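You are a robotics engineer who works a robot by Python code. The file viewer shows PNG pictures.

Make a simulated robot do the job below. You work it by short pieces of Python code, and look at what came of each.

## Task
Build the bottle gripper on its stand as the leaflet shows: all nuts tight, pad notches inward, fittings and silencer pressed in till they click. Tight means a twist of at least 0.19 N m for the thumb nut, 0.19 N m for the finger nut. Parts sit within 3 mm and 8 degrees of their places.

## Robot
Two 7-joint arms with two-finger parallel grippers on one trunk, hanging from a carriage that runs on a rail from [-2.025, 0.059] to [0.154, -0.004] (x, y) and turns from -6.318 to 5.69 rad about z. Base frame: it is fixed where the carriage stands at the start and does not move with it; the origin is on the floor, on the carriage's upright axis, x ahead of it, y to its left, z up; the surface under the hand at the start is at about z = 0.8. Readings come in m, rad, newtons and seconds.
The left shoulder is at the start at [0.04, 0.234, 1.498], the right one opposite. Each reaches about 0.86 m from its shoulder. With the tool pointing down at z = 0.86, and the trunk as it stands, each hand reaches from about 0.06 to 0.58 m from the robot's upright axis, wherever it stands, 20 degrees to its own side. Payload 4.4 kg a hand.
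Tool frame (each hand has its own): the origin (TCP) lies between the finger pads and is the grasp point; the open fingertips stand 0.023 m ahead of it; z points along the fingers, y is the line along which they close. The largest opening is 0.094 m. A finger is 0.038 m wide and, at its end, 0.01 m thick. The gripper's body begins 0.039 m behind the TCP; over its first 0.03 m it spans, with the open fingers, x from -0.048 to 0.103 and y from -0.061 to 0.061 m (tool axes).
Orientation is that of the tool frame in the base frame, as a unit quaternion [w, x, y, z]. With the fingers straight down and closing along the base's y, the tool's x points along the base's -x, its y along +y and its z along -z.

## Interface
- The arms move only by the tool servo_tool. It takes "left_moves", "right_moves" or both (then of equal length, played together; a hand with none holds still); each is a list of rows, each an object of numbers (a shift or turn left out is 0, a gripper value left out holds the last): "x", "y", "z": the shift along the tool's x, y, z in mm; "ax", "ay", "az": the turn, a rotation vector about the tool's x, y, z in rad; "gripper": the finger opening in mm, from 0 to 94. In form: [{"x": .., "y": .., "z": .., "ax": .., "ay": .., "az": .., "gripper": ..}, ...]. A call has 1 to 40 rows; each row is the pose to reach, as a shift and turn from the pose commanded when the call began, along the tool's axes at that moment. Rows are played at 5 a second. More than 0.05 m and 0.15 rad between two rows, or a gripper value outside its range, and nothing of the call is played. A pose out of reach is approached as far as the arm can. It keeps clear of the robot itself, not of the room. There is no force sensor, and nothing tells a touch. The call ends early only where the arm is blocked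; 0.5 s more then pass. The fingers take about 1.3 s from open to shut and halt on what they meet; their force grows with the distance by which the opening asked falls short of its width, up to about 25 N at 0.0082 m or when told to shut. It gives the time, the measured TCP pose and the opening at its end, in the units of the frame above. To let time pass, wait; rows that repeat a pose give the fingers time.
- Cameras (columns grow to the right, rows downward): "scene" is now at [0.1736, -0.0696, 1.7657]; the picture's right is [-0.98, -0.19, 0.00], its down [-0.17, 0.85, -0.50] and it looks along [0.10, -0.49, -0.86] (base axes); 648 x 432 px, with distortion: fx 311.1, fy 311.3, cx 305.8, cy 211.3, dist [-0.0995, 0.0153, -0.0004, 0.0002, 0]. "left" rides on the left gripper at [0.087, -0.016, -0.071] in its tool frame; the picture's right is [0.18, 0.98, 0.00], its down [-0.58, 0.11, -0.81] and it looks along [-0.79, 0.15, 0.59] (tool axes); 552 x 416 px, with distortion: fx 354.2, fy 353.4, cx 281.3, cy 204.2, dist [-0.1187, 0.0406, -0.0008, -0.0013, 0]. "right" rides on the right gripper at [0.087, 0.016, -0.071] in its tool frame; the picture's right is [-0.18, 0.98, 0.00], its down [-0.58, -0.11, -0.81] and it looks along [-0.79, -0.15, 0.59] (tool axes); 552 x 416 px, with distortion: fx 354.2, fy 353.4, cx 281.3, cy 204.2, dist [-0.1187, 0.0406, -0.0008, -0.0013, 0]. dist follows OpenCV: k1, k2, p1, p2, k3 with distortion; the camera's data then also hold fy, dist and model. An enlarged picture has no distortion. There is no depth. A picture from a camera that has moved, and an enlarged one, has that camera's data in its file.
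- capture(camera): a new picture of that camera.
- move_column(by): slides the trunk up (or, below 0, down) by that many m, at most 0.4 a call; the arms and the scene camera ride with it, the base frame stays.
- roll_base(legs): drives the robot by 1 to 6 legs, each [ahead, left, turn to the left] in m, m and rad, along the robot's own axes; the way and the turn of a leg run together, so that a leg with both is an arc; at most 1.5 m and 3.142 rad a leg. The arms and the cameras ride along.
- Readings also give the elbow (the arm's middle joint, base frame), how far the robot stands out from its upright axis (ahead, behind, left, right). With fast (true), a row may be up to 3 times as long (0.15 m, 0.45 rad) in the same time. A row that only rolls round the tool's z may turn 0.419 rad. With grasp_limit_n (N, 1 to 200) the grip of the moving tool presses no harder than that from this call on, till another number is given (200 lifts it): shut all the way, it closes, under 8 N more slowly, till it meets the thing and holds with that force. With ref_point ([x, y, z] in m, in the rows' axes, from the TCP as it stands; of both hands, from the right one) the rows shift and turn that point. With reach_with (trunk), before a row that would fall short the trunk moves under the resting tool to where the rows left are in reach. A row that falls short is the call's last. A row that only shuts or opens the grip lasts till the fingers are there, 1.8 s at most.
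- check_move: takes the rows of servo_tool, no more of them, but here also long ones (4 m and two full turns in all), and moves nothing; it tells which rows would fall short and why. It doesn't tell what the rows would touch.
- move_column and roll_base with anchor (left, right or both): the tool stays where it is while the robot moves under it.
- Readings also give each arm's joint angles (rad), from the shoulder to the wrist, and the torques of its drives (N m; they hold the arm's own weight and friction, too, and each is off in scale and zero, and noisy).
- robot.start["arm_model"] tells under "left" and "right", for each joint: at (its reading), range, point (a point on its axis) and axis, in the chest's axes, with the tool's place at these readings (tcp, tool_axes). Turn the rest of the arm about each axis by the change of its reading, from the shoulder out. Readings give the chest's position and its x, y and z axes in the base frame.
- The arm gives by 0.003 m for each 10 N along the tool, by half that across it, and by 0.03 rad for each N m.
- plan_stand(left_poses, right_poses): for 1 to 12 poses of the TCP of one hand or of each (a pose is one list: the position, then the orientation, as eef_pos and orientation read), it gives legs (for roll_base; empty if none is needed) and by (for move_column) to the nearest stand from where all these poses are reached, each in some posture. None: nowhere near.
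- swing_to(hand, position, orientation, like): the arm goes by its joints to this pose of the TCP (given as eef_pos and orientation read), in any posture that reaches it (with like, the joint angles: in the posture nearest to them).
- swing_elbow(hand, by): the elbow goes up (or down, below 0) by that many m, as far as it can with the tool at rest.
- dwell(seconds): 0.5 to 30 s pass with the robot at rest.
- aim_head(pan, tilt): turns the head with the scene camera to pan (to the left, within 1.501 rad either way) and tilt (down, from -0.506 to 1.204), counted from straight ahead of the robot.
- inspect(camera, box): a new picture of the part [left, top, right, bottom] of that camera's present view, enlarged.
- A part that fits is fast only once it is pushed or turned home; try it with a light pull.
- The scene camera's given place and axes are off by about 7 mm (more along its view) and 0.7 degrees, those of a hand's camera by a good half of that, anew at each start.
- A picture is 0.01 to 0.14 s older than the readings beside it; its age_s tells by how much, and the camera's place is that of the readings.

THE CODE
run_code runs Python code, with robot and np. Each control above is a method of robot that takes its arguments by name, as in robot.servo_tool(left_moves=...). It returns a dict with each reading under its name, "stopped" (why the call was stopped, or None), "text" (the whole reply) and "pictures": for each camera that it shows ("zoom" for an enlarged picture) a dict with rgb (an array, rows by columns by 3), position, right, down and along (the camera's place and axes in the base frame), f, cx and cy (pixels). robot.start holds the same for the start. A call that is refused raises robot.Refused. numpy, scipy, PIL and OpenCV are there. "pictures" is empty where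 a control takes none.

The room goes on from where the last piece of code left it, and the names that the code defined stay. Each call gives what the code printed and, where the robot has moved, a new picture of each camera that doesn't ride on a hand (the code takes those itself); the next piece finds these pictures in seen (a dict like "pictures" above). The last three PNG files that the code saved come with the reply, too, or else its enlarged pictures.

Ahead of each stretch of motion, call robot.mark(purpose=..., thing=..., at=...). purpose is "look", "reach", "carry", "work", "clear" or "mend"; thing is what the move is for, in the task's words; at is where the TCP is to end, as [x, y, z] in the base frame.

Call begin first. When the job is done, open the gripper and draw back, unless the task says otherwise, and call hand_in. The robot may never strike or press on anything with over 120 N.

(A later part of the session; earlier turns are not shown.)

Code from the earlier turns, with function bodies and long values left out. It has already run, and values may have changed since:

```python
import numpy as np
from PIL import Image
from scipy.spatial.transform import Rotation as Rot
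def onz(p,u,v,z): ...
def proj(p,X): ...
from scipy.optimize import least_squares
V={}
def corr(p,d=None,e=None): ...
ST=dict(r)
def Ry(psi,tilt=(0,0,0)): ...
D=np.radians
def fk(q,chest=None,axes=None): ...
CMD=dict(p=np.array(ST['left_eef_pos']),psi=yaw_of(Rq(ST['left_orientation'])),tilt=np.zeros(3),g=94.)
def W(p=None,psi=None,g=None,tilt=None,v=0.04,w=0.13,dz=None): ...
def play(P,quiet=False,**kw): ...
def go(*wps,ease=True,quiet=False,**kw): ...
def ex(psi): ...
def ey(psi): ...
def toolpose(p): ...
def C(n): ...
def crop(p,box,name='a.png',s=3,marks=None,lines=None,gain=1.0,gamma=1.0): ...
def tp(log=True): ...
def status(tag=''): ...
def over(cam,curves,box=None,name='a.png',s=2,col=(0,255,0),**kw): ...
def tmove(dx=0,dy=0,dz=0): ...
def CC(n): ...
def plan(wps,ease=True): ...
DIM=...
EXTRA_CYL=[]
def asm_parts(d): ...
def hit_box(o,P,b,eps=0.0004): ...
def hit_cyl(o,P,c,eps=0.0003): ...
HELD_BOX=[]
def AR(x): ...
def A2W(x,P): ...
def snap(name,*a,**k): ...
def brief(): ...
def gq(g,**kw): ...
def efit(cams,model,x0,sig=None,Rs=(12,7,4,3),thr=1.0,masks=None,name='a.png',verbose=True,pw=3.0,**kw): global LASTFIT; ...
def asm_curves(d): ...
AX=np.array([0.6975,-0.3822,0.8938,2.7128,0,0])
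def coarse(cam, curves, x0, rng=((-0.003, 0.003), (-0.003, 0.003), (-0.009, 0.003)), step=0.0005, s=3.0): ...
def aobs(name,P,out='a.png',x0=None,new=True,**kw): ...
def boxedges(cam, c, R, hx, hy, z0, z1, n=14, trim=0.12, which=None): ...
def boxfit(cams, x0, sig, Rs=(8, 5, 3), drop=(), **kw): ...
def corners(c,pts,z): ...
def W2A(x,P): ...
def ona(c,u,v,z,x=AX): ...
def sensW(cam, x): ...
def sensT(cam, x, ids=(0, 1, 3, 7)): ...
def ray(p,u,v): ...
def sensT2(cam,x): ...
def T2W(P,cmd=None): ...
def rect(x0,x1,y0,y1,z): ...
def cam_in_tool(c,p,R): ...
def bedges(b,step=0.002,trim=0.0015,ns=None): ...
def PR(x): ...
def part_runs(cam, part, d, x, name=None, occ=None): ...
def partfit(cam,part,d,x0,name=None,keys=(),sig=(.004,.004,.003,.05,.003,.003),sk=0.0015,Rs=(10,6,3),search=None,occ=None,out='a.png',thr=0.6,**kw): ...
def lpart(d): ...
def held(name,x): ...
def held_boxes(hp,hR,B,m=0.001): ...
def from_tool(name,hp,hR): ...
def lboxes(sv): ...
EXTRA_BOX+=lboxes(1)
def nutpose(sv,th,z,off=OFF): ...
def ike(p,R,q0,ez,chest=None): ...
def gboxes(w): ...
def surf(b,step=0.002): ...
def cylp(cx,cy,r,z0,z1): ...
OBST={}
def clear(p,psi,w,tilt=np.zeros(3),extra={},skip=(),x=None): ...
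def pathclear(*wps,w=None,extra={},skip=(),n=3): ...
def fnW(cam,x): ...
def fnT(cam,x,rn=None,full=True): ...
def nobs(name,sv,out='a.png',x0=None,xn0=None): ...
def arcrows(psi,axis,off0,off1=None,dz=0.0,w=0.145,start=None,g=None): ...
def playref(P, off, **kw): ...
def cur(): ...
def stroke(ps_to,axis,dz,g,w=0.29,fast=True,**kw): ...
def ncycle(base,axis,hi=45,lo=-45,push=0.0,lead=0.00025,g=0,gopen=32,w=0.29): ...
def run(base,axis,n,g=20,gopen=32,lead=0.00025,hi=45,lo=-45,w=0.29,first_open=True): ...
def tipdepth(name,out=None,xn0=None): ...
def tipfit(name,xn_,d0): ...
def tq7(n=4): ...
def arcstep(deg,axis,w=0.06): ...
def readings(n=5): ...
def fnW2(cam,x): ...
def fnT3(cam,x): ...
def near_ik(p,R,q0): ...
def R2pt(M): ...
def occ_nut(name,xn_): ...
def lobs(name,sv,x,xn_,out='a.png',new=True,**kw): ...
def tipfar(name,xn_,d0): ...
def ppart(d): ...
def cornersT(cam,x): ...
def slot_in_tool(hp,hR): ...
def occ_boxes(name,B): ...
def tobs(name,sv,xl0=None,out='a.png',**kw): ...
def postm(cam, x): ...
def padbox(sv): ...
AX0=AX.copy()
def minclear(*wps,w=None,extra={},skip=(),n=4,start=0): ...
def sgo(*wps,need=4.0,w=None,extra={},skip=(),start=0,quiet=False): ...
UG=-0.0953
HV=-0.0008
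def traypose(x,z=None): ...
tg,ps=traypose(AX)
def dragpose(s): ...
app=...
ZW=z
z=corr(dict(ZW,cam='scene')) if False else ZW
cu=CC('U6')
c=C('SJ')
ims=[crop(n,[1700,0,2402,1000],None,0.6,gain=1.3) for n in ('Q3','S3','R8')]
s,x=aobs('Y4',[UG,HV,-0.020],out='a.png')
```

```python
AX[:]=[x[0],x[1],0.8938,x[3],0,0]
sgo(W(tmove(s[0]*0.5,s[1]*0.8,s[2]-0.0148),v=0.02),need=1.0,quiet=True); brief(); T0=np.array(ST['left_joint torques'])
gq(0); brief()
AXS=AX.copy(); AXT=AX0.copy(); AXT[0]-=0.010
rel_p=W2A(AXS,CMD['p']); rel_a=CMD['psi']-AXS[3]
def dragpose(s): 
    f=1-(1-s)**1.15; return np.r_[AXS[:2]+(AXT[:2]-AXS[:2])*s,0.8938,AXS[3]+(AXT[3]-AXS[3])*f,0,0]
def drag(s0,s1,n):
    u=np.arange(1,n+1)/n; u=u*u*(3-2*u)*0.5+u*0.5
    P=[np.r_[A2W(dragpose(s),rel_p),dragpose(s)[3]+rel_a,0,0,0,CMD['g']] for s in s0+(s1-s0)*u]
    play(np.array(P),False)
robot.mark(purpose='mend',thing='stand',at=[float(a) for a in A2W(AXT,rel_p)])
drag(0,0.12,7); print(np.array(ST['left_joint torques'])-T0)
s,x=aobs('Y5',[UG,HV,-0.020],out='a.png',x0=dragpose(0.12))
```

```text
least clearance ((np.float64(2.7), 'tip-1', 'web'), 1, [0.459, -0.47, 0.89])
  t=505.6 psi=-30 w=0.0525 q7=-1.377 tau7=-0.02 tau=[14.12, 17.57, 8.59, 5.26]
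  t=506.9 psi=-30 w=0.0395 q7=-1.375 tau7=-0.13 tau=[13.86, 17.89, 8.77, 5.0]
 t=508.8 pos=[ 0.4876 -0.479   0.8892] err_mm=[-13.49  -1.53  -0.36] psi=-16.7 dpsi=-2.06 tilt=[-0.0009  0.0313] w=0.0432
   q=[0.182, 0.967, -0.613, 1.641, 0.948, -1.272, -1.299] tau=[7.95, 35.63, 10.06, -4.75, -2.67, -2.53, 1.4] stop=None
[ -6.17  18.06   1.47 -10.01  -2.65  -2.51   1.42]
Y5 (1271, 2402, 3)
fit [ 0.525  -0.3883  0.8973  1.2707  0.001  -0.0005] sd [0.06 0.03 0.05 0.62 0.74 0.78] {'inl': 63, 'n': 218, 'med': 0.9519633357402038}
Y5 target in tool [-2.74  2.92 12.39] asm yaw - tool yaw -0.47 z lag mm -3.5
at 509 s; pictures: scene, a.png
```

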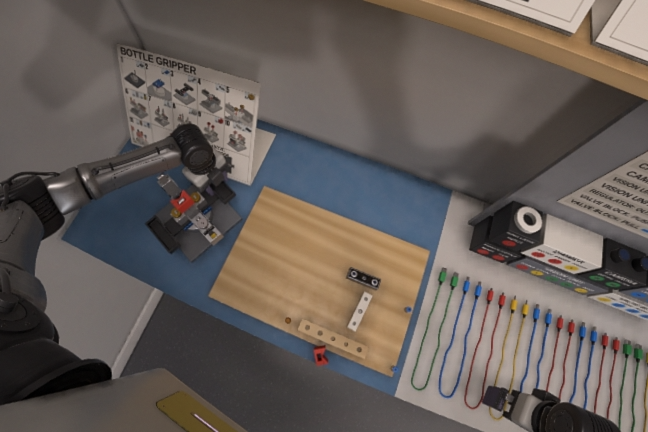

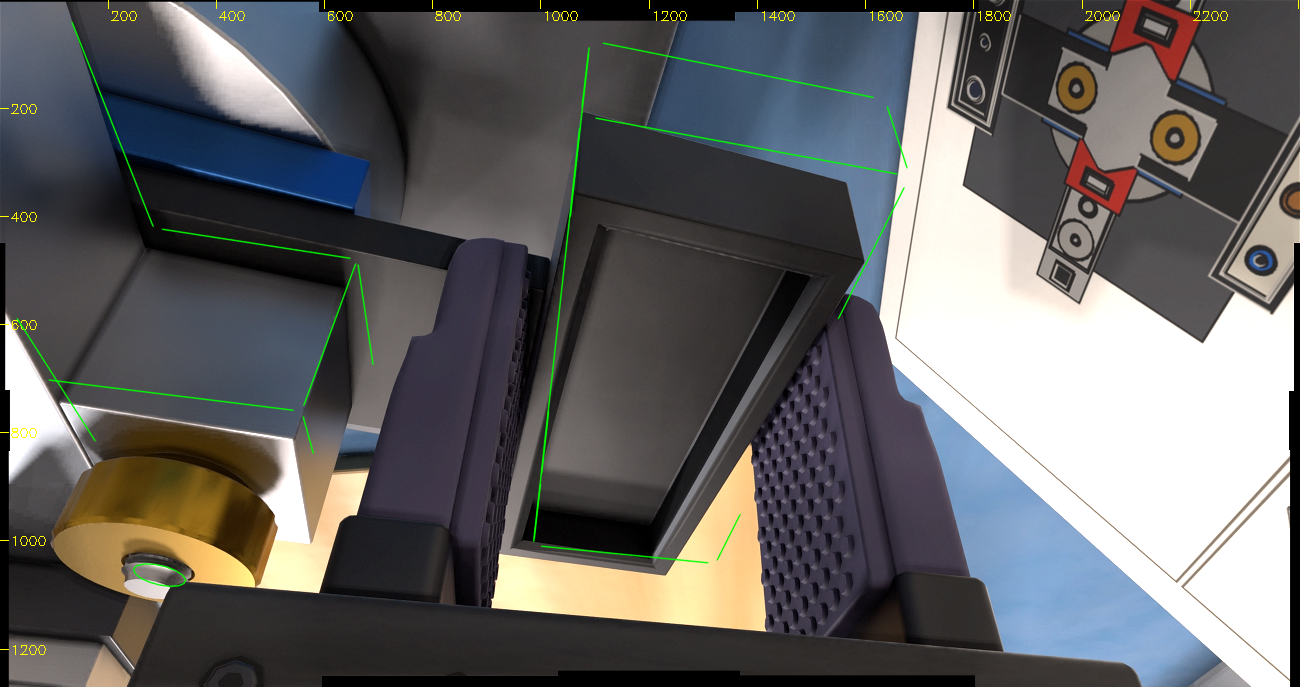

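```python
def jac(q):
    a,b,_=fk(q); J=np.zeros((6,7))
    for i in range(7):
        dq=np.zeros(7); dq[i]=1e-5; a2,b2,_=fk(q+dq); J[:3,i]=(a2-a)/1e-5; J[3:,i]=Rot.from_matrix(b2@b.T).as_rotvec()/1e-5
    return J
def wrench(T0):
    J=jac(np.array(ST['left_joint angles'])); dT=np.array(ST['left_joint torques'])-T0; Wt=1/np.array([1,1,0.6,0.6,0.1,0.1,0.06])
    return np.linalg.lstsq(J.T*Wt[:,None],dT*Wt,rcond=None)[0]
print('wrench on the stand (F N, M Nm at TCP)',wrench(T0).round(2))
def scenefit(name,x0,box=None,out='a.png'):
    q=proj(robot.capture(camera='scene')['pictures']['scene'],A2W(x0,[[0,0,-0.03]]))[0]
    snap(name,[int(max(0,q[0]-75)),int(q[1]-70),int(q[0]+75),int(q[1]+70)],6,'scene',save=None); c=C(name)
    cs=asm_curves(DIM); P=np.vstack(cs); o=AR(x0).inv().apply(c['position']-x0[:3]); B,Cy=asm_parts(DIM); vis=np.ones(len(P),bool)
    for b in B+EXTRA_BOX: vis&=~hit_box(o,P,b)
    for c_ in Cy+EXTRA_CYL: vis&=~hit_cyl(o,P,c_)
    pt,Rt=tp(); Pt=Rt.inv().apply(A2W(x0,P)-pt); ot=Rt.inv().apply(c['position']-pt)
    for b in list(gboxes(ST['left_gripper_width']).values())+[((-0.06,0.06),(-0.06,0.06),(-0.3,-0.1))]: vis&=~hit_box(ot,Pt,b,-0.004)
    Pl=[]; k=0
    for c_ in cs:
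        idx=np.flatnonzero(vis[k:k+len(c_)]); k+=len(c_)
        for g in np.split(idx,np.flatnonzero(np.diff(idx)>1)+1):
            if len(g)>=3: Pl.append(c_[g])
    m=lambda c,y:[A2W(np.r_[y[:2],0.8938,y[2],0,0],p) for p in Pl]
    best=None
    for da in np.arange(-8,8.1,2):
        y=np.array([x0[0],x0[1],x0[3]+D(da)]); y[:2]+=coarse(c,m(c,y),y,rng=((-.016,.016),(-.012,.012),(0,0)),step=0.001,s=2.0)[:2]
        y=efit(c,m,y,sig=[.01,.01,.1],Rs=(5,3),name=None,verbose=False,thr=0.6)
        if best is None or LASTFIT['inl']>best[0]: best=(LASTFIT['inl'],y)
    y=efit(c,m,best[1],sig=[.01,.01,.1],Rs=(4,3,2),name=out,thr=0.6,gain=1.4); print('stand',y[:2].round(4),round(np.degrees(y[2]),1)); return np.r_[y[:2],0.8938,y[2],0,0]
xs_=scenefit('SL',np.r_[0.513,-0.387,0.8938,D(66),0,0])
```

```text
wrench on the stand (F N, M Nm at TCP) [33.72 16.86  4.46 -2.42  1.36  1.49]
SL (889, 948, 3)
fit [ 0.5135 -0.3871  1.1462] sd [0.04 0.03 0.29] {'inl': 743, 'n': 848, 'med': 0.3981131853193526}
stand [ 0.5135 -0.3871] 65.7
at 509 s; pictures: a.png
```

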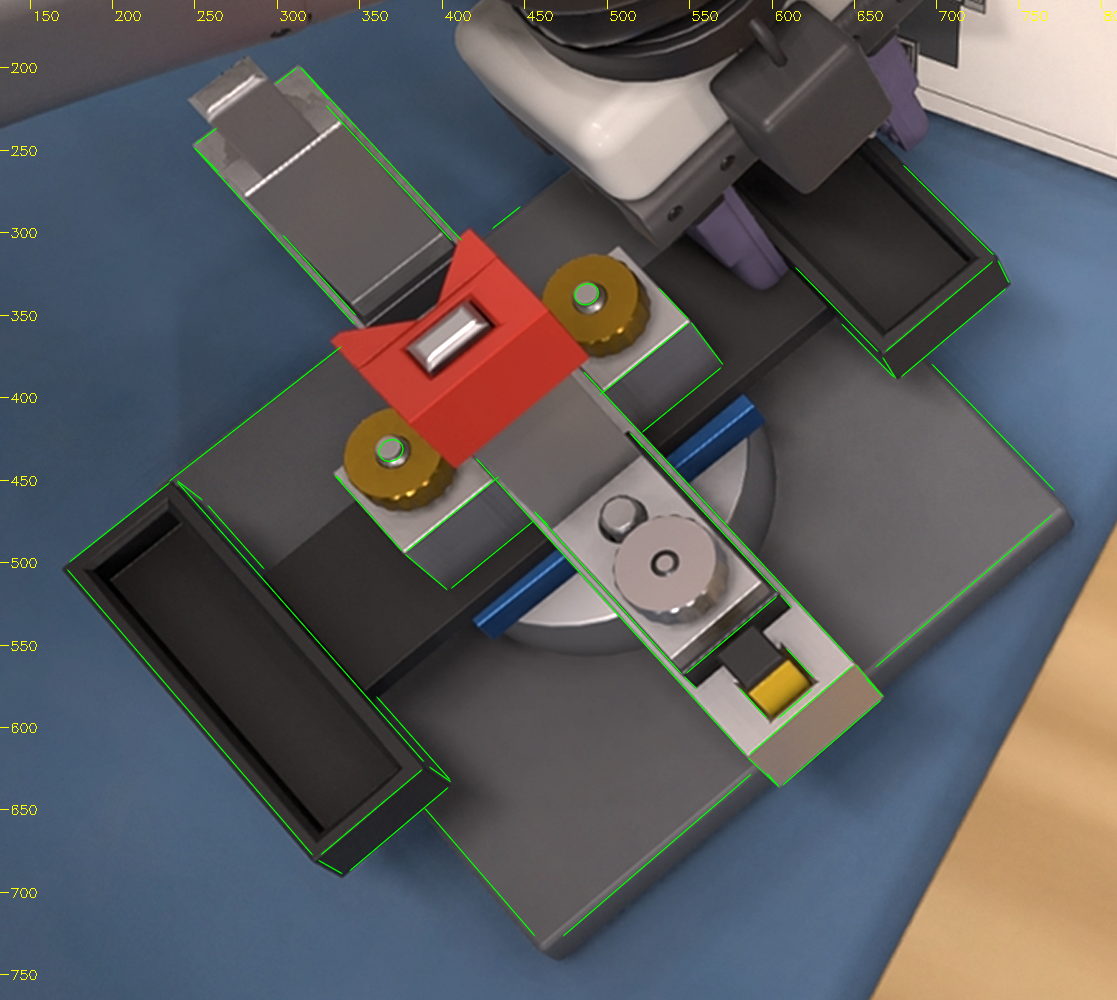

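```python
import inspect as _i
AX=xs_.copy()
p=robot.capture(camera='scene')['pictures']['scene']
from PIL import Image
Image.fromarray(p['rgb']).resize((1296,864),Image.LANCZOS).save('a.png')
q=proj(p,A2W(AX,[[0,0,-0.03]]))[0]; print(q)
z=robot.inspect(camera='scene',box=[int(max(0,q[0]-110)),int(q[1]-70),int(q[0]+60),int(q[1]+60)])['pictures']['zoom']
Image.fromarray(z['rgb']).save('b.png')
l=robot.capture(camera='left')['pictures']['left']
Image.fromarray(l['rgb']).resize((1104,832),Image.LANCZOS).save('c.png')
print(DIM)
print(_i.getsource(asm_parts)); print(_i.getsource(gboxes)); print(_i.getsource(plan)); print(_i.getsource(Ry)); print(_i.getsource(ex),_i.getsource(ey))
print({k:(v.min(0).round(4),v.max(0).round(4)) for k,v in OBST.items()})
status()
```

```text
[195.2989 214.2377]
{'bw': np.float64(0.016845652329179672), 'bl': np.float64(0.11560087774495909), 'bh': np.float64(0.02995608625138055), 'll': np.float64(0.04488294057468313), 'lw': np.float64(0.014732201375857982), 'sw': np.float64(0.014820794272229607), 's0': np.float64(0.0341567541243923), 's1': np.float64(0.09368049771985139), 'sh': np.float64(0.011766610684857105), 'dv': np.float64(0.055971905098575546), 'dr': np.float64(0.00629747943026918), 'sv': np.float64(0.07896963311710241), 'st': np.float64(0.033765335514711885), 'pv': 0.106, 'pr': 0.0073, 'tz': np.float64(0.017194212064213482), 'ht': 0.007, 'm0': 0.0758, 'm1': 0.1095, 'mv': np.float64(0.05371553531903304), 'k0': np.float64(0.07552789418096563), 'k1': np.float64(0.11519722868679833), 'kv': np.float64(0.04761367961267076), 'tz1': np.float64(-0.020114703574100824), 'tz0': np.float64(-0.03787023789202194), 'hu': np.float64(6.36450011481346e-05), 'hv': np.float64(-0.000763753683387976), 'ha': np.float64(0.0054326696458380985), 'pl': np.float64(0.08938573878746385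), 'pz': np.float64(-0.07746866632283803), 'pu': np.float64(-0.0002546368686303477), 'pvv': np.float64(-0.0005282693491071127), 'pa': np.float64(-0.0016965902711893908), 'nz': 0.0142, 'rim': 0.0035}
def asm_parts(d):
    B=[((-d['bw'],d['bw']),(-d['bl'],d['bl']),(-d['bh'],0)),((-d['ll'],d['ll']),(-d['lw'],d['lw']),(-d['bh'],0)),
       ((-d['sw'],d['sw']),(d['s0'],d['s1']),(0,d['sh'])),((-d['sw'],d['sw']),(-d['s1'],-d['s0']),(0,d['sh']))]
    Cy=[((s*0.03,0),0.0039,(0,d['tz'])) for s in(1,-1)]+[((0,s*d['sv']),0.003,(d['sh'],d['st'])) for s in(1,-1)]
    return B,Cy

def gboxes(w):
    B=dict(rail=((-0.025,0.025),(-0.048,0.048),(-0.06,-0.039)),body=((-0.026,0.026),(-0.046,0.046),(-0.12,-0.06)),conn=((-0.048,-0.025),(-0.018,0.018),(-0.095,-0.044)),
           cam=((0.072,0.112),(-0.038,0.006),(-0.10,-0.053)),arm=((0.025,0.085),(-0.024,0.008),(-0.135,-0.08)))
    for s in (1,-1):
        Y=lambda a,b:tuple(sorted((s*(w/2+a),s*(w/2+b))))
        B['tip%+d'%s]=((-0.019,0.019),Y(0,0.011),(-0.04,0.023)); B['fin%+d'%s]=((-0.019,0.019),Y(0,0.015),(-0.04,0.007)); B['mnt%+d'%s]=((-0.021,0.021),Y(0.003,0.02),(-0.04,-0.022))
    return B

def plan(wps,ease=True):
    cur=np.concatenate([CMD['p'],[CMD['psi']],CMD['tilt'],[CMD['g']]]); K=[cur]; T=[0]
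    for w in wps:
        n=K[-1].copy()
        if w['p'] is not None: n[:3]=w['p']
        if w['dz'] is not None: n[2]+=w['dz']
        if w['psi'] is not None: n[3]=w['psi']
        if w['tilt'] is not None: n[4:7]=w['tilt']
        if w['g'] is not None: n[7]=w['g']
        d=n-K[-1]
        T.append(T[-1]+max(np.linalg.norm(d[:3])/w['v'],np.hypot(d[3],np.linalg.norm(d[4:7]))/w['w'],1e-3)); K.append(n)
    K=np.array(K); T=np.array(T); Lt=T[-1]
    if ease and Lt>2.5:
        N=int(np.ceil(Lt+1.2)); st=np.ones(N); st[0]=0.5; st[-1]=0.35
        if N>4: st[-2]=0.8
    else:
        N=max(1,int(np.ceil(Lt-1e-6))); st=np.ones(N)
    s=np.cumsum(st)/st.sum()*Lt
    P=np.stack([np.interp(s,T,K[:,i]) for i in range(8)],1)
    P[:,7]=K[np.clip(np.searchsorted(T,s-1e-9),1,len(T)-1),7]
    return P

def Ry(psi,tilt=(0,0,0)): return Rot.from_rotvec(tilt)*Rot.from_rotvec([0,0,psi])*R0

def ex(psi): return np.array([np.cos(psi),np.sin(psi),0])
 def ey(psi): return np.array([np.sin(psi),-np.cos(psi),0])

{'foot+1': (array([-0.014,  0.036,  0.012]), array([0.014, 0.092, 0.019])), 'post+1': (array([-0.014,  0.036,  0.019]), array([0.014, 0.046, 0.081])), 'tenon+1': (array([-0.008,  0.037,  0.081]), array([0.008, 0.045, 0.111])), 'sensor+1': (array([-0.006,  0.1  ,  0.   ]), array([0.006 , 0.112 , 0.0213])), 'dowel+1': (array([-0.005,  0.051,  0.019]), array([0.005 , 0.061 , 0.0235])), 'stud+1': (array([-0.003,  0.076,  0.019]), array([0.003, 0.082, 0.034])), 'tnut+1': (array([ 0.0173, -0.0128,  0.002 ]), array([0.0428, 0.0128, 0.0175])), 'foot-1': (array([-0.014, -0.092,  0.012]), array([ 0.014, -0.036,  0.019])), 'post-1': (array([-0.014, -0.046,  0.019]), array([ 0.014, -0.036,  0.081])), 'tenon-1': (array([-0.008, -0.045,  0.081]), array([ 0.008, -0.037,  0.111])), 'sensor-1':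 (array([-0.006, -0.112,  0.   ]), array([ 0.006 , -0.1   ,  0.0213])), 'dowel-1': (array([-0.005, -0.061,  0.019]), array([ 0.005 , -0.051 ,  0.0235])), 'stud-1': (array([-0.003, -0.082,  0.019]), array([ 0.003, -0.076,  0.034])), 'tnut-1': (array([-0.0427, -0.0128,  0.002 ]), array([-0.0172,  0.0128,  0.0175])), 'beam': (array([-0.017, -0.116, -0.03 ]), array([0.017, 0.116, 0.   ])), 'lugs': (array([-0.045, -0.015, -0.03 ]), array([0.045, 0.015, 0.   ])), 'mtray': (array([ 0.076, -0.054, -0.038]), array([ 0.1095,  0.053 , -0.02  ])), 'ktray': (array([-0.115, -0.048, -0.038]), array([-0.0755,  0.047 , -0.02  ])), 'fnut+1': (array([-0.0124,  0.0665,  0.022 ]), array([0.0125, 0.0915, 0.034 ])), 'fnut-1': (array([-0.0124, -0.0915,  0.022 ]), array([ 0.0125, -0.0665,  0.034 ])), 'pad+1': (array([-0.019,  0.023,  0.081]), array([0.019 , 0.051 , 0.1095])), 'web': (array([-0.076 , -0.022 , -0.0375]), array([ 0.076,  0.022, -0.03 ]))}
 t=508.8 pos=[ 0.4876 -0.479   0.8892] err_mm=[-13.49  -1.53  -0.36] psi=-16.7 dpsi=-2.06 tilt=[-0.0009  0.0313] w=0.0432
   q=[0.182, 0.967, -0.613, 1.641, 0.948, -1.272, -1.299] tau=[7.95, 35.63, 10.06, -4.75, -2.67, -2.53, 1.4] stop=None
at 509 s; pictures: a.png, b.png, c.png
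```

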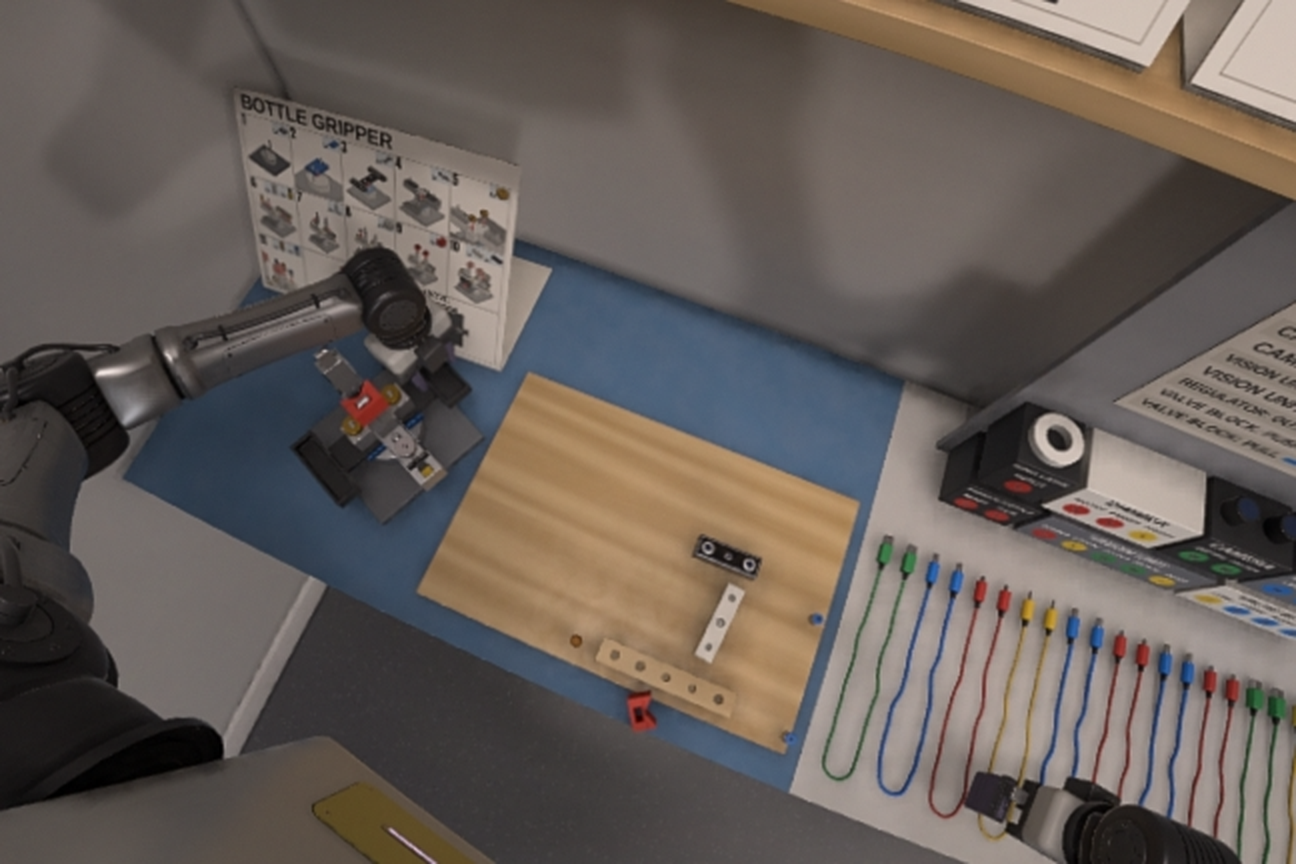

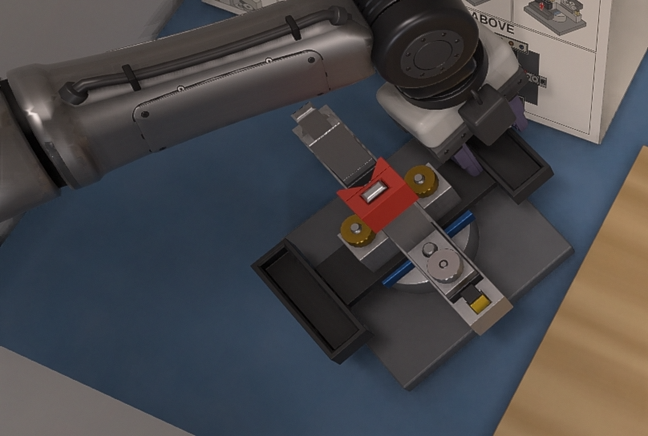

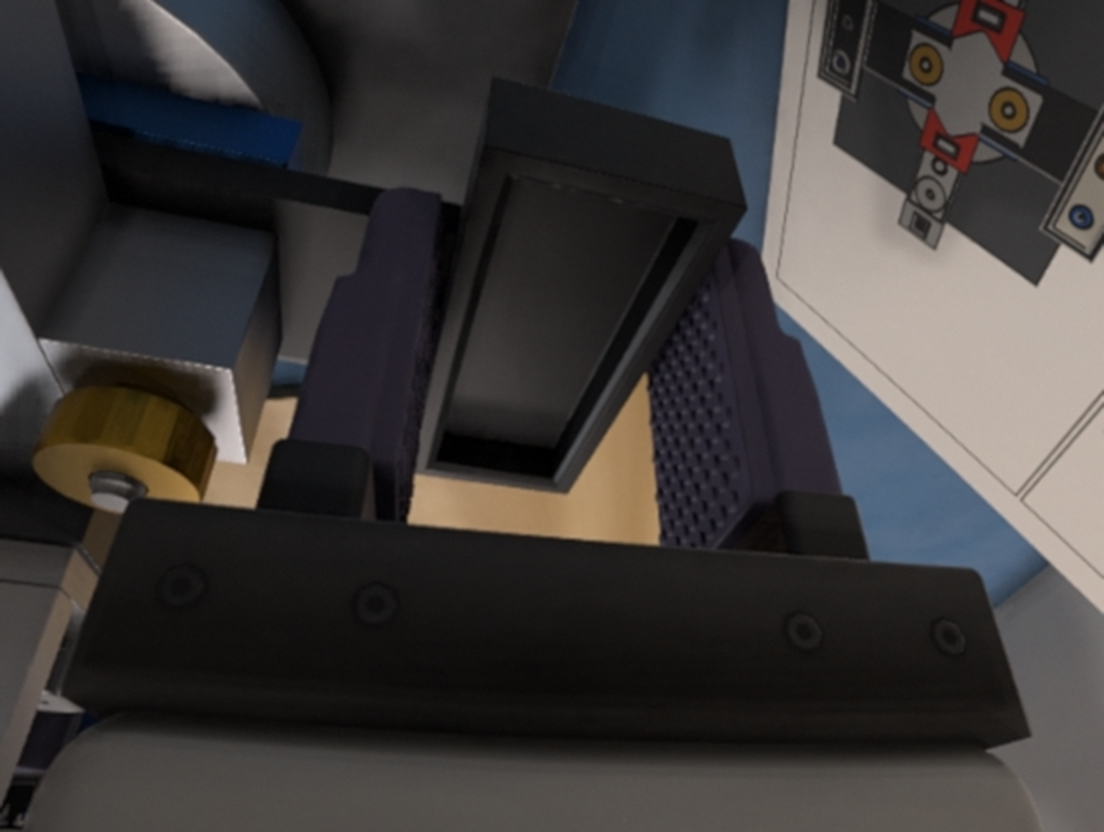

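```python
snap('Z0',save=None)
print(V['Z0'].keys(), V['Z0']['rgb'].shape)
```

```text
Z0 (1271, 2402, 3)
dict_keys(['rgb', 'f', 'cx', 'cy', 'position', 'right', 'down', 'along', 'cam', 'ntiles', 'tcp', 'q', 'w', 'joints', 'cmd', 'hb', 'hc']) (1271, 2402, 3)
at 509 s; pictures: 3378_zoom.png, 3379_zoom.png, 3380_zoom.png
```

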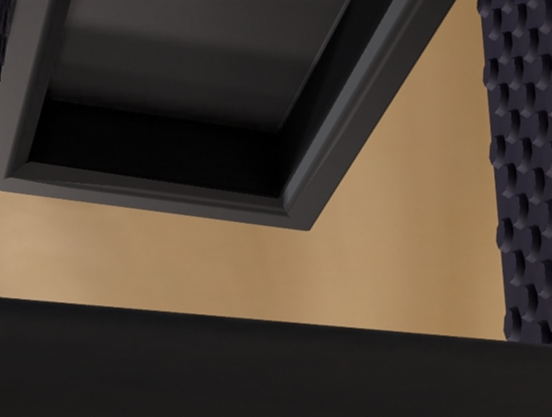

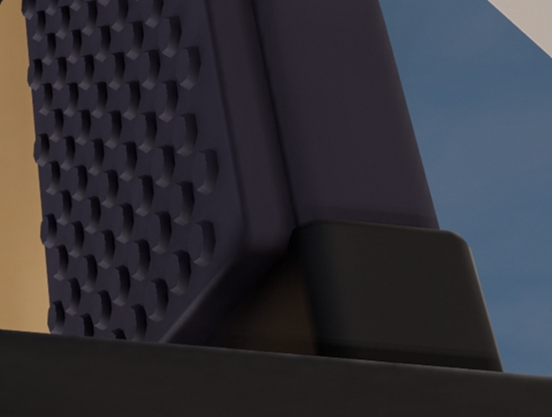

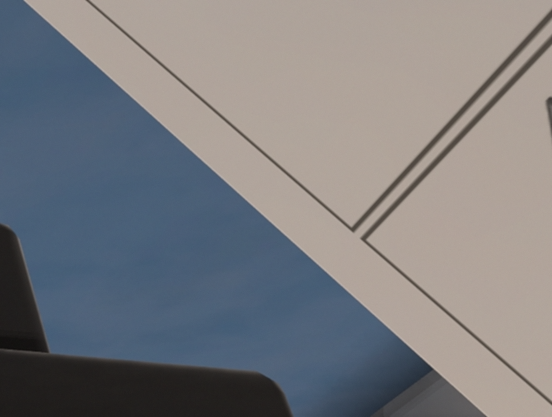

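```python
c=C('Z0')
def rect(u0,u1,v0,v1,z,n=12): 
    K=np.array([[u0,v0,z],[u1,v0,z],[u1,v1,z],[u0,v1,z],[u0,v0,z]]); return [K[i]+(K[i+1]-K[i])*np.linspace(0.05,0.95,n)[:,None] for i in range(4)]
R_=rect(-DIM['k1'],-DIM['k0'],-DIM['kv']+DIM['hv'],DIM['kv']+DIM['hv'],DIM['tz1'])
A=proj(c,A2W(AX,np.vstack(R_))); print(A.min(0),A.max(0))
over(c,[A2W(AX,r) for r in R_],box=[750,0,1850,1200],name='a.png',s=1.0,gain=2.0,gamma=0.8)
crop(c,[1000,0,1700,450],'b.png',1.8,gain=2.2,gamma=0.8)
crop(c,[850,700,1550,1150],'c.png',1.8,gain=2.2,gamma=0.8);
```

```text
[923.6836 339.4441] [1584.2213 1046.3557]
at 509 s; pictures: a.png, b.png, c.png
```

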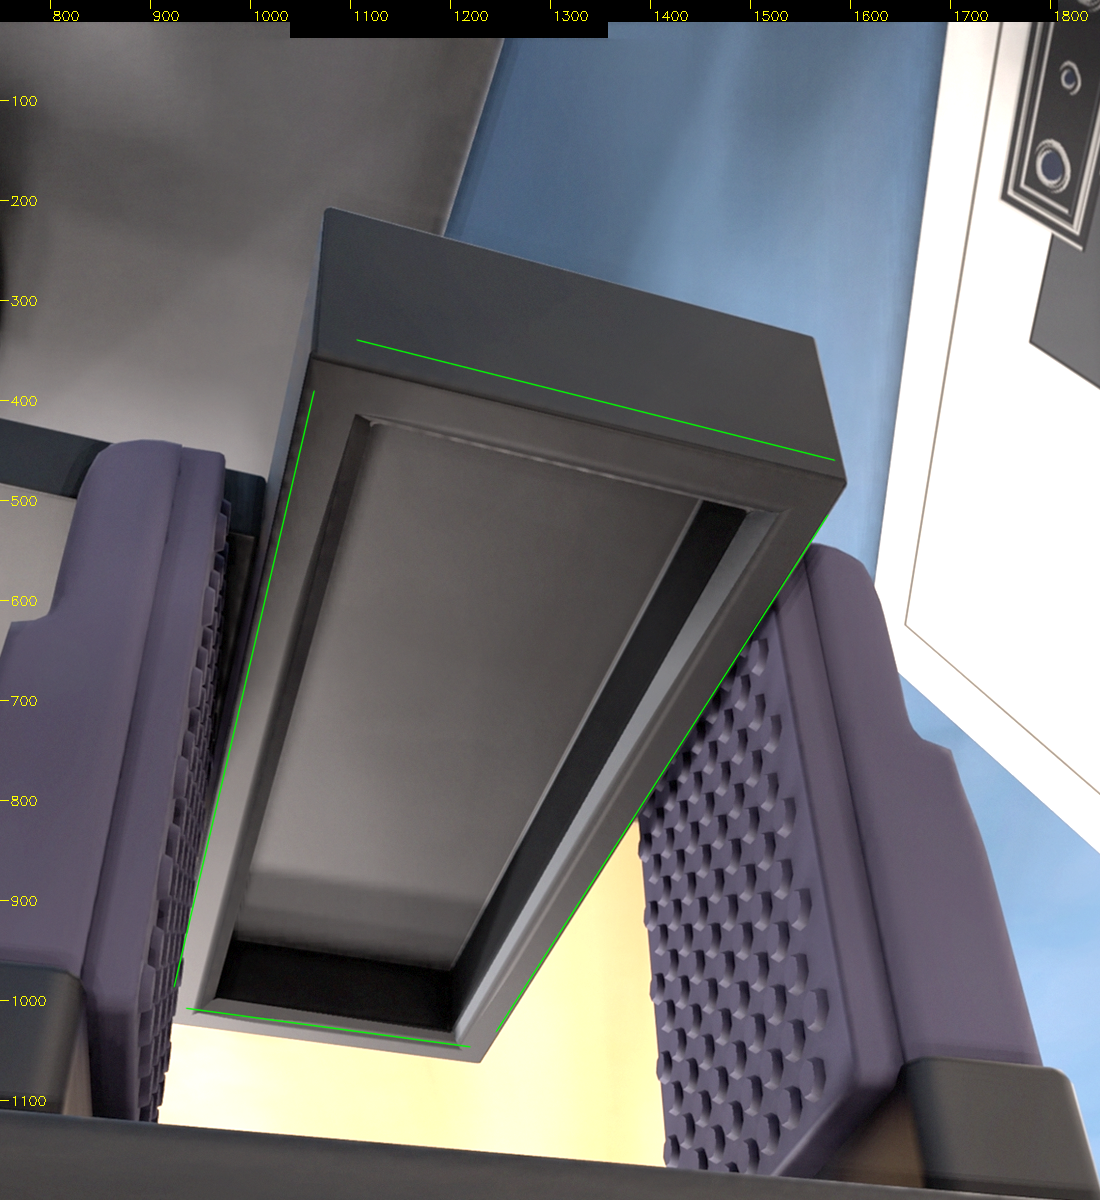

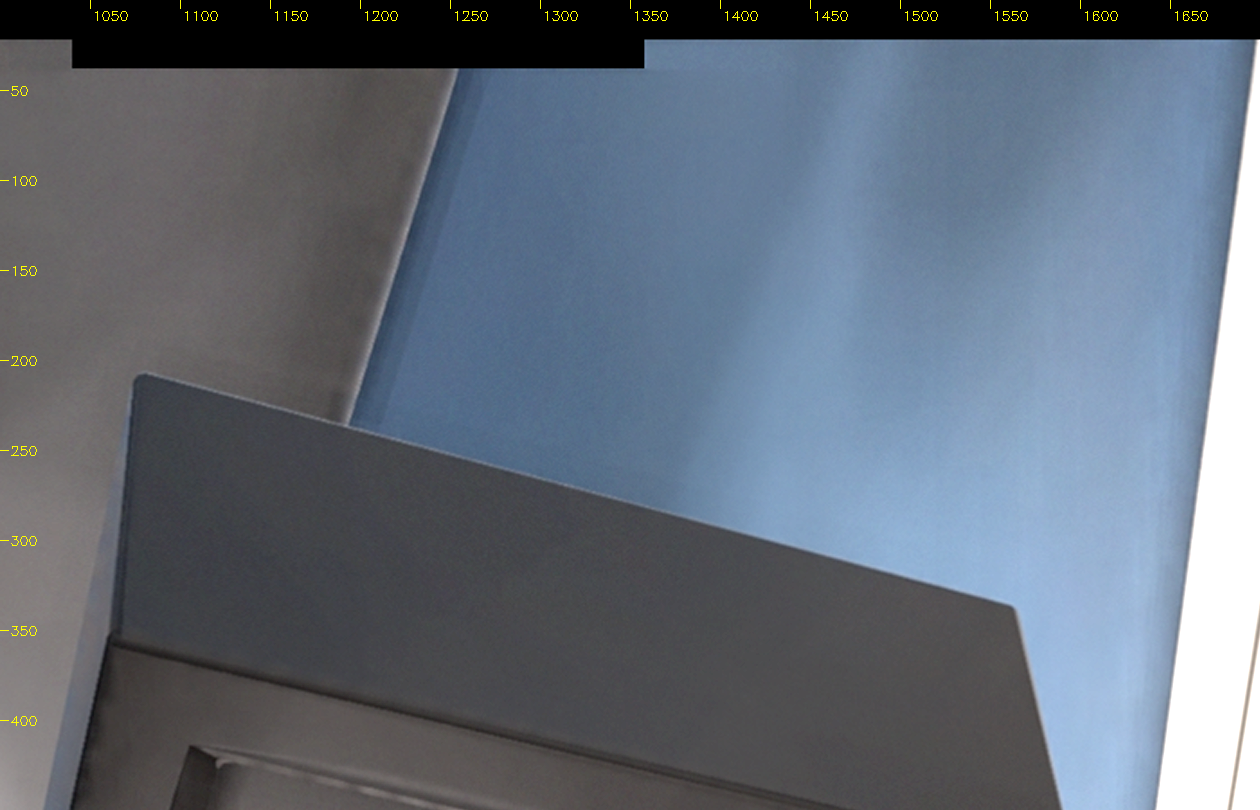

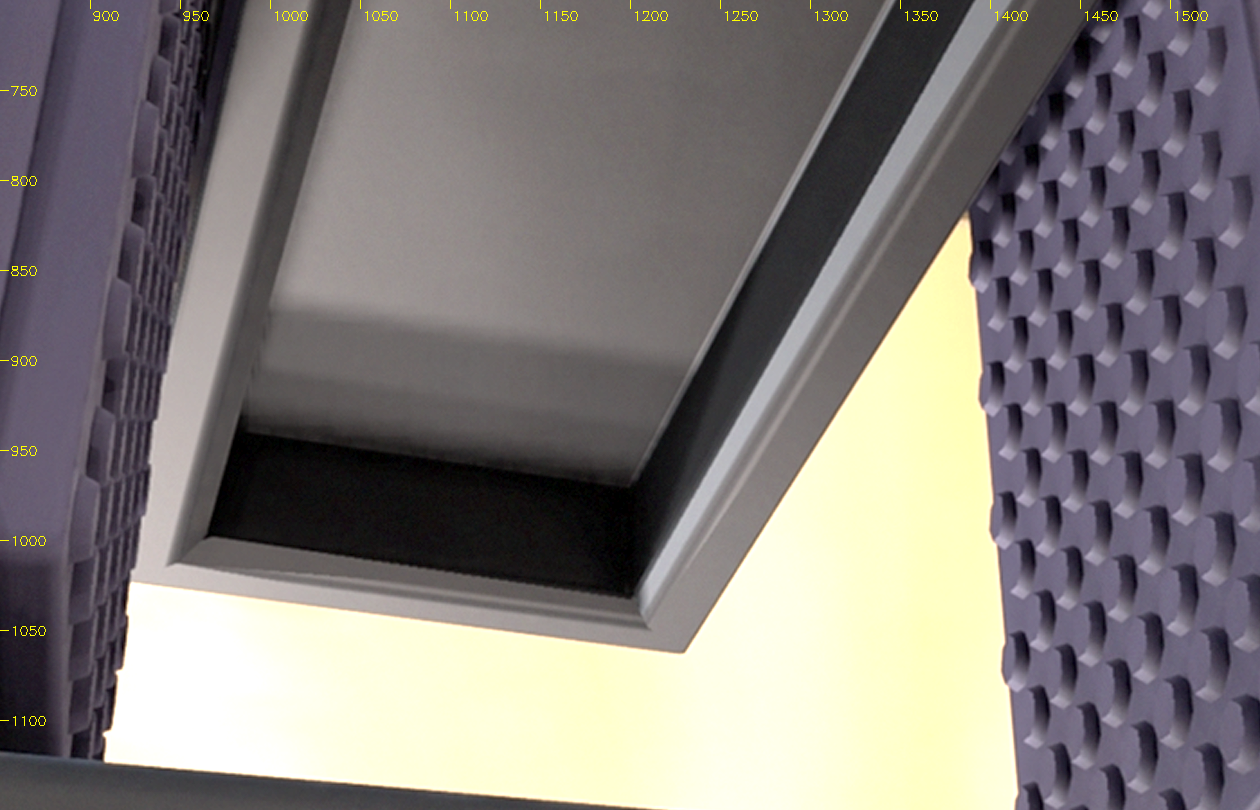

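```python
uc=-(DIM['k0']+DIM['k1'])/2
def tp_pts(y):
    x=AX.copy(); x[:3]+=y[:3]; x[3]+=y[3]; x[4:6]=y[4:6]
    a,b,rim,ch,cd,dep,H=y[6:13]; z=DIM['tz1']; hv=DIM['hv']
    P=lambda su,sv,i,d:[uc+su*(a-i),hv+sv*(b-i),z-d]
    L=[P(1,-1,0,0),P(-1,-1,0,0),P(-1,1,0,0),P(1,-1,0,H),P(-1,-1,0,H),P(1,-1,rim,0),P(-1,-1,rim,0),P(-1,1,rim,0),P(1,1,rim,0),P(1,1,rim+ch,cd),P(-1,1,rim+ch,cd),P(-1,1,rim+ch,dep)]
    return A2W(x,np.array(L))
UV=np.array([(1061,355),(1596,483),(1229,1062),(1075,208),(1563,337),(1105,413),(1533,512),(1212,1049),(944,1013),(966,998),(1203,1031),(1203,969)],float)
y0=np.array([0,0,0,0,0,0,0.0198,0.0476,0.003,0.002,0.002,0.012,0.018]); sg=np.array([.005,.005,.001,.03,.004,.004,.0005,.0005,.01,.01,.01,.01,.01])
s=least_squares(lambda y:np.r_[(proj(c,tp_pts(y))-UV).ravel()/1.5,(y-y0)/sg],y0,x_scale=0.001)
print((s.x*1000).round(2),np.abs(s.fun[:24]).max()*1.5); TRAYK=s.x.copy()
```

```text
[-1.84  1.12  1.27  4.92  3.5   1.75 20.   48.02  3.56  1.74  1.26 10.13 17.92] 3.0184802299178273
at 509 s; pictures: none, as the robot has not moved
```

```python
AX=xs_.copy(); AX[:2]+=TRAYK[:2]; AX[3]+=TRAYK[3]
pm,Rm=tp(); am=W2A(AX,pm); print('now in asm',am.round(4))
ps=AX[3]-np.pi/2
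p1=A2W(AX,[uc,am[1],am[2]])
robot.mark(purpose='mend',thing='stand',at=A2W(AX,[uc,-0.018,-0.007]).tolist())
go(W(p1,ps,v=0.006,w=0.05))
gq(50)
status()
p2=A2W(AX,[uc,-0.018,0.012])
sgo(W(A2W(AX,[uc,am[1],0.008]),v=0.012),W(p2,v=0.012),need=2,start=0,skip=('web',))
gq(0)
status()
snap('Z1',save=None); c=C('Z1')
over(c,[A2W(AX,r) for r in R_],name='a.png',gain=2.0,gamma=0.8);
```

```text
now in asm [-0.0948 -0.0159 -0.0046]
 t=509.8 pos=[ 0.488  -0.4818  0.8882] err_mm=[ 0.68 -2.17 -1.01] psi=-24.0 dpsi=0.39 tilt=[0.0018 0.0059] w=0.0398
   q=[0.206, 0.96, -0.642, 1.639, 0.929, -1.286, -1.363] tau=[13.66, 18.02, 8.48, 6.17, 0.42, -0.47, -0.22] stop=None
 t=510.7 pos=[ 0.4879 -0.4799  0.8884] err_mm=[ 0.52 -0.31 -0.79] psi=-24.0 dpsi=0.32 tilt=[0.0026 0.0072] w=0.0497
   q=[0.204, 0.963, -0.641, 1.644, 0.929, -1.288, -1.361] tau=[14.52, 19.47, 9.02, 4.99, 0.03, -0.03, -0.05] stop=None
least clearance ((np.float64(5.1), 'tip-1', 'ktray'), 0, [0.487, -0.48, 0.891])
 t=511.5 pos=[ 0.4903 -0.4828  0.908 ] err_mm=[ 1.   -2.4   2.23] psi=-24.0 dpsi=0.37 tilt=[0.0017 0.0055] w=0.0497
   q=[0.208, 0.991, -0.628, 1.682, 0.951, -1.314, -1.349] tau=[14.66, 19.65, 9.05, 4.99, 0.12, -0.07, -0.11] stop=None
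 t=512.6 pos=[ 0.4901 -0.4828  0.908 ] err_mm=[ 0.79 -2.38  2.16] psi=-24.0 dpsi=0.38 tilt=[0.002  0.0057] w=0.0001
   q=[0.208, 0.991, -0.628, 1.682, 0.951, -1.314, -1.349] tau=[14.01, 19.29, 9.08, 4.8, 0.01, -0.01, -0.06] stop=None
Z1 (1271, 2402, 3)
at 513 s; pictures: scene, a.png
```

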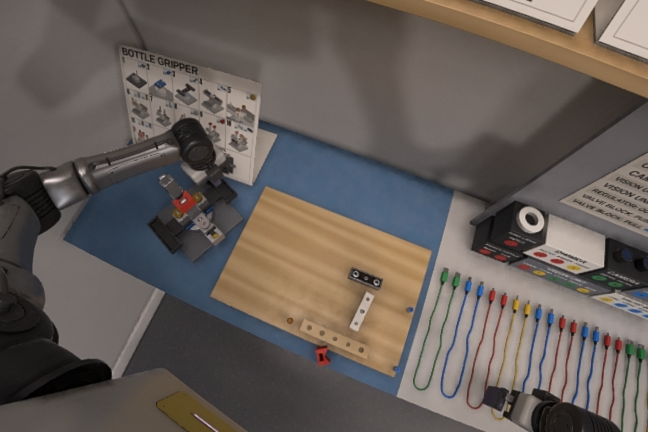

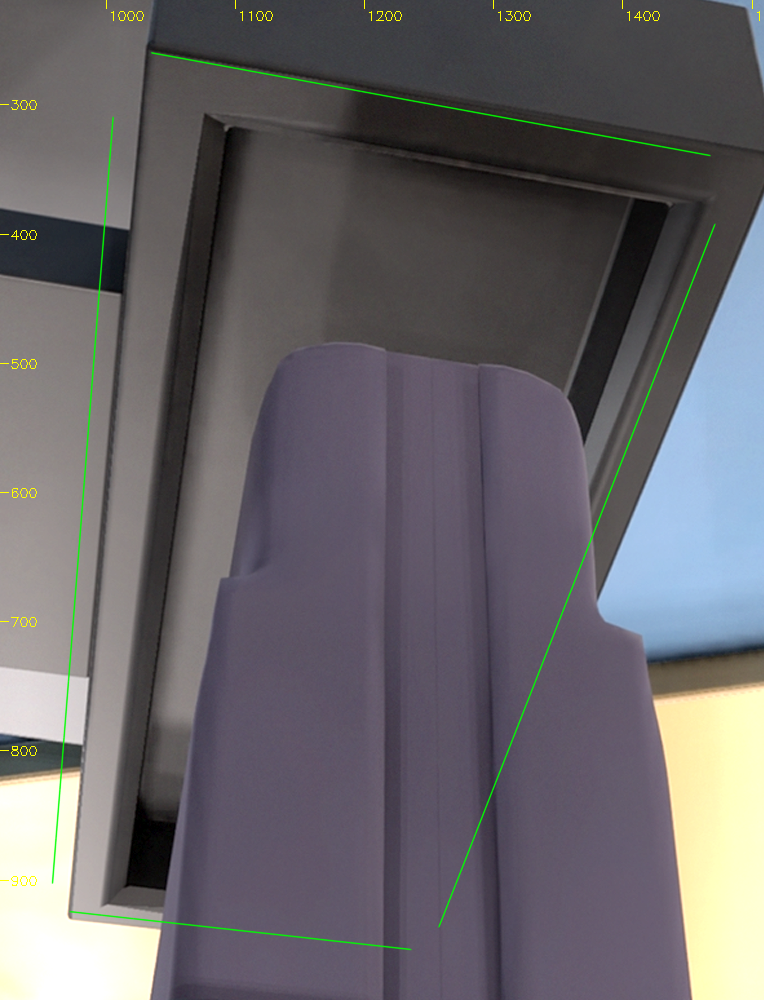

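```python
KT=dict(uc=uc,a=0.020,b=0.048,rim=0.00355,ch=0.00174,cd=0.0013,dep=0.0101,H=0.0179)
def traycurves(T,n=25):
    z=DIM['tz1']; hv=DIM['hv']; r=lambda i,d:rect(T['uc']-T['a']+i,T['uc']+T['a']-i,hv-T['b']+i,hv+T['b']-i,z-d,n)
    return r(0,0)+r(T['rim'],0)
def trayfit(name,x0,T=KT,out='a.png',Rs=(40,20,8,4),sig=[.005,.005,.002,.05]):
    c=C(name); cs=traycurves(T); P=np.vstack(cs); pt,Rt=toolpose(V[name]) if False else tp(False)
    Pt=Rt.inv().apply(A2W(x0,P)-pt); ot=Rt.inv().apply(c['position']-pt); vis=np.ones(len(P),bool)
    for b in list(gboxes(V[name]['w']).values())[:1]+list(gboxes(V[name]['w']).values())[5:]+list(HELD_BOX): vis&=~hit_box(ot,Pt,b,-0.002)
    uv=proj(c,A2W(x0,P)); vis&=(uv[:,1]>40)&(uv[:,1]<1230)
    Pl=[]; k=0
    for c_ in cs:
        idx=np.flatnonzero(vis[k:k+len(c_)]); k+=len(c_)
        for g in np.split(idx,np.flatnonzero(np.diff(idx)>1)+1):
            if len(g)>=3: Pl.append(c_[g])
    o=A2W(x0,[T['uc'],0,0])
    def X(y):
        x=x0.copy(); x[3]+=y[3]; x[:3]+=o-A2W(x,[T['uc'],0,0])+y[:3]; return x
    m=lambda c,y:[A2W(X(y),p) for p in Pl]
    y=np.zeros(4); y[:3]+=coarse(c,m(c,y),y,rng=((-.005,.005),(-.005,.005),(0,0)),step=0.0005,s=3.0)
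    y=efit(c,m,y,sig=sig,Rs=Rs[1:],name=out,thr=0.5,gain=2.0,gamma=0.8)
    return X(y)
x=trayfit('Z1',AX); print(x, np.degrees(x[3]), W2A(x,tp()[0]))
```

```text
fit [-0.0001 -0.0018  0.0014 -0.0012] sd [0.09 0.04 0.15 0.97] {'inl': 75, 'n': 101, 'med': 0.5062399820428962}
[ 0.5117 -0.3879  0.8953  1.1499  0.      0.    ] 65.88521580101782 [-0.0955 -0.0191  0.0127]
at 513 s; pictures: a.png
```

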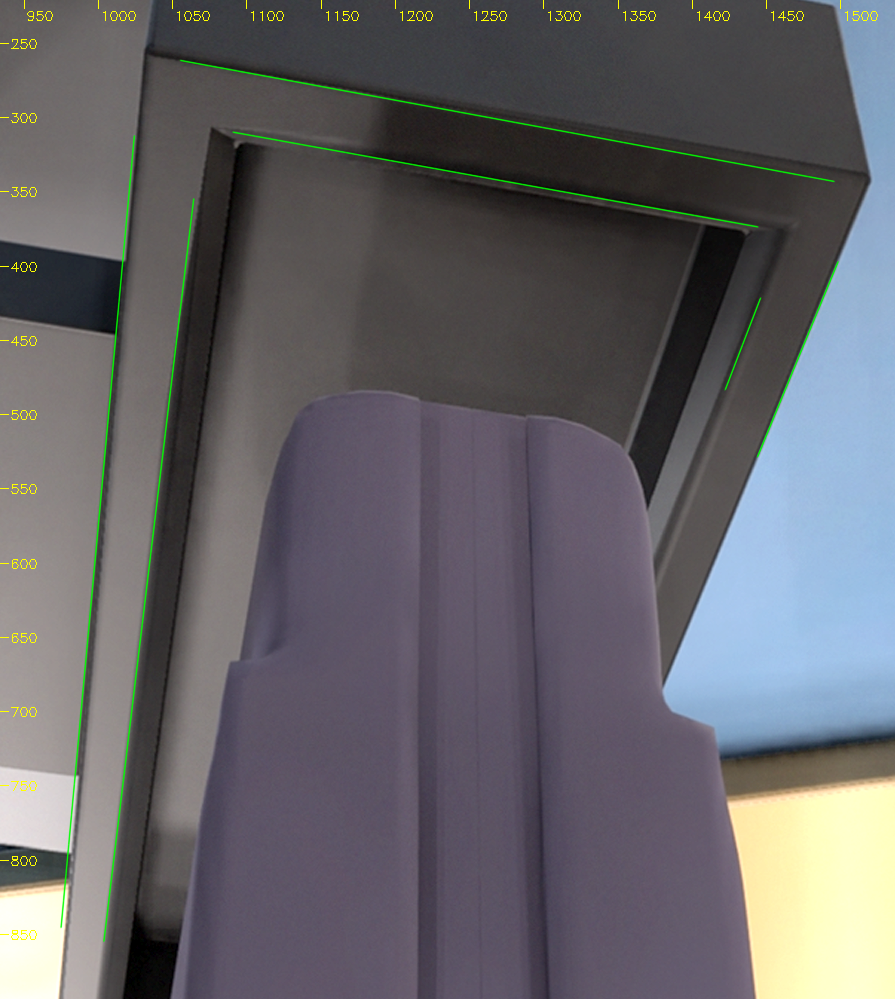

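```python
AX=x.copy(); AX[2]=0.8938
HB=np.array([uc,-0.0245,0])
def towsim(x0,dirs,c_,ds=0.001):
    x=x0.copy(); out=[]
    for a in dirs:
        dp=ds*np.array([np.cos(a),np.sin(a)]); r=AR(x).apply(HB)[:2]
        x=x.copy(); x[:2]+=dp; x[3]+=(r[0]*dp[1]-r[1]*dp[0])/c_**2; out.append((x,a))
    return out
def towrows(sim,lag=0.014,step=0.012,z=0.8865,lead=0.0):
    K=np.array([np.r_[A2W(x,HB)[:2]+lag*np.array([np.cos(a),np.sin(a)]),z,x[3]-np.pi/2+lead,0,0,0,0] for x,a in sim])
    K=np.vstack([cur(),K]); s=np.r_[0,np.cumsum(np.linalg.norm(np.diff(K[:,:3],axis=0),axis=1))]
    n=int(np.ceil(s[-1]/step))+1; w=np.ones(n); w[0]=0.5; w[-1]=0.5; t=np.cumsum(w)/w.sum()*s[-1]
    return np.stack([np.interp(t,s,K[:,i]) for i in range(8)],1)
for c_ in (0.09,0.11,0.127):
    sim=towsim(AX,np.r_[np.full(35,D(-8))],c_); print(c_,sim[-1][0][:2],np.degrees(sim[-1][0][3]))
robot.mark(purpose='mend',thing='stand',at=[0.70,-0.41,0.887])
go(W(np.r_[CMD['p'][:2],0.8865],v=0.01))
TQ0=np.array(ST['left_joint torques'])
sim=towsim(AX,np.full(35,D(-8)),0.11)
P=towrows(sim,step=0.009); print(P[:,:4].round(4))
play(P)
print('wrench',wrench(TQ0).round(1))
x=scenefit('S1',sim[-1][0])
print(W2A(x,tp()[0]))
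l=robot.capture(camera='left')['pictures']['left']; Image.fromarray(l['rgb']).resize((1104,832),Image.LANCZOS).save('b.png')
```

```text
0.09 [ 0.5464 -0.3927] 89.71596276827268
0.11 [ 0.5464 -0.3927] 82.05405224662347
0.127 [ 0.5464 -0.3927] 78.07054816456204
 t=513.3 pos=[ 0.489  -0.4819  0.887 ] err_mm=[-0.24 -1.42  0.47] psi=-24.0 dpsi=0.47 tilt=[0.0034 0.0055] w=0.0001
   q=[0.206, 0.963, -0.644, 1.634, 0.932, -1.283, -1.368] tau=[14.05, 18.02, 7.89, 3.5, -0.3, 0.32, -0.18] stop=None
[[ 0.4933 -0.4817  0.8865 -0.4184]
 [ 0.5012 -0.4842  0.8865 -0.4158]
 [ 0.5092 -0.4866  0.8865 -0.4133]
 [ 0.5174 -0.4881  0.8865 -0.3826]
 [ 0.5256 -0.4891  0.8865 -0.3449]
 [ 0.5339 -0.4901  0.8865 -0.3073]
 [ 0.5422 -0.4908  0.8865 -0.2697]
 [ 0.5505 -0.4915  0.8865 -0.2322]
 [ 0.5588 -0.492   0.8865 -0.1947]
 [ 0.5671 -0.4924  0.8865 -0.1573]
 [ 0.5713 -0.4925  0.8865 -0.1387]]
 t=515.9 pos=[ 0.5501 -0.4948  0.8885] err_mm=[-21.15  -2.28   1.97] psi=-7.9 dpsi=-0.38 tilt=[-0.0016  0.0394] w=0.0001
   q=[0.166, 1.019, -0.553, 1.504, 1.051, -1.215, -1.297] tau=[3.87, 45.49, 9.35, -13.51, -5.31, -2.53, 0.01] stop=None
wrench [53.2 24.   4.  -3.5  2.5  0.3]
S1 (895, 956, 3)
fit [ 0.5361 -0.4018  1.4673] sd [0.04 0.02 0.3 ] {'inl': 715, 'n': 911, 'med': 0.33140832263925846}
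stand [ 0.5361 -0.4018] 84.1
[-0.0911 -0.0236 -0.0053]
at 516 s; pictures: scene, a.png, b.png
```

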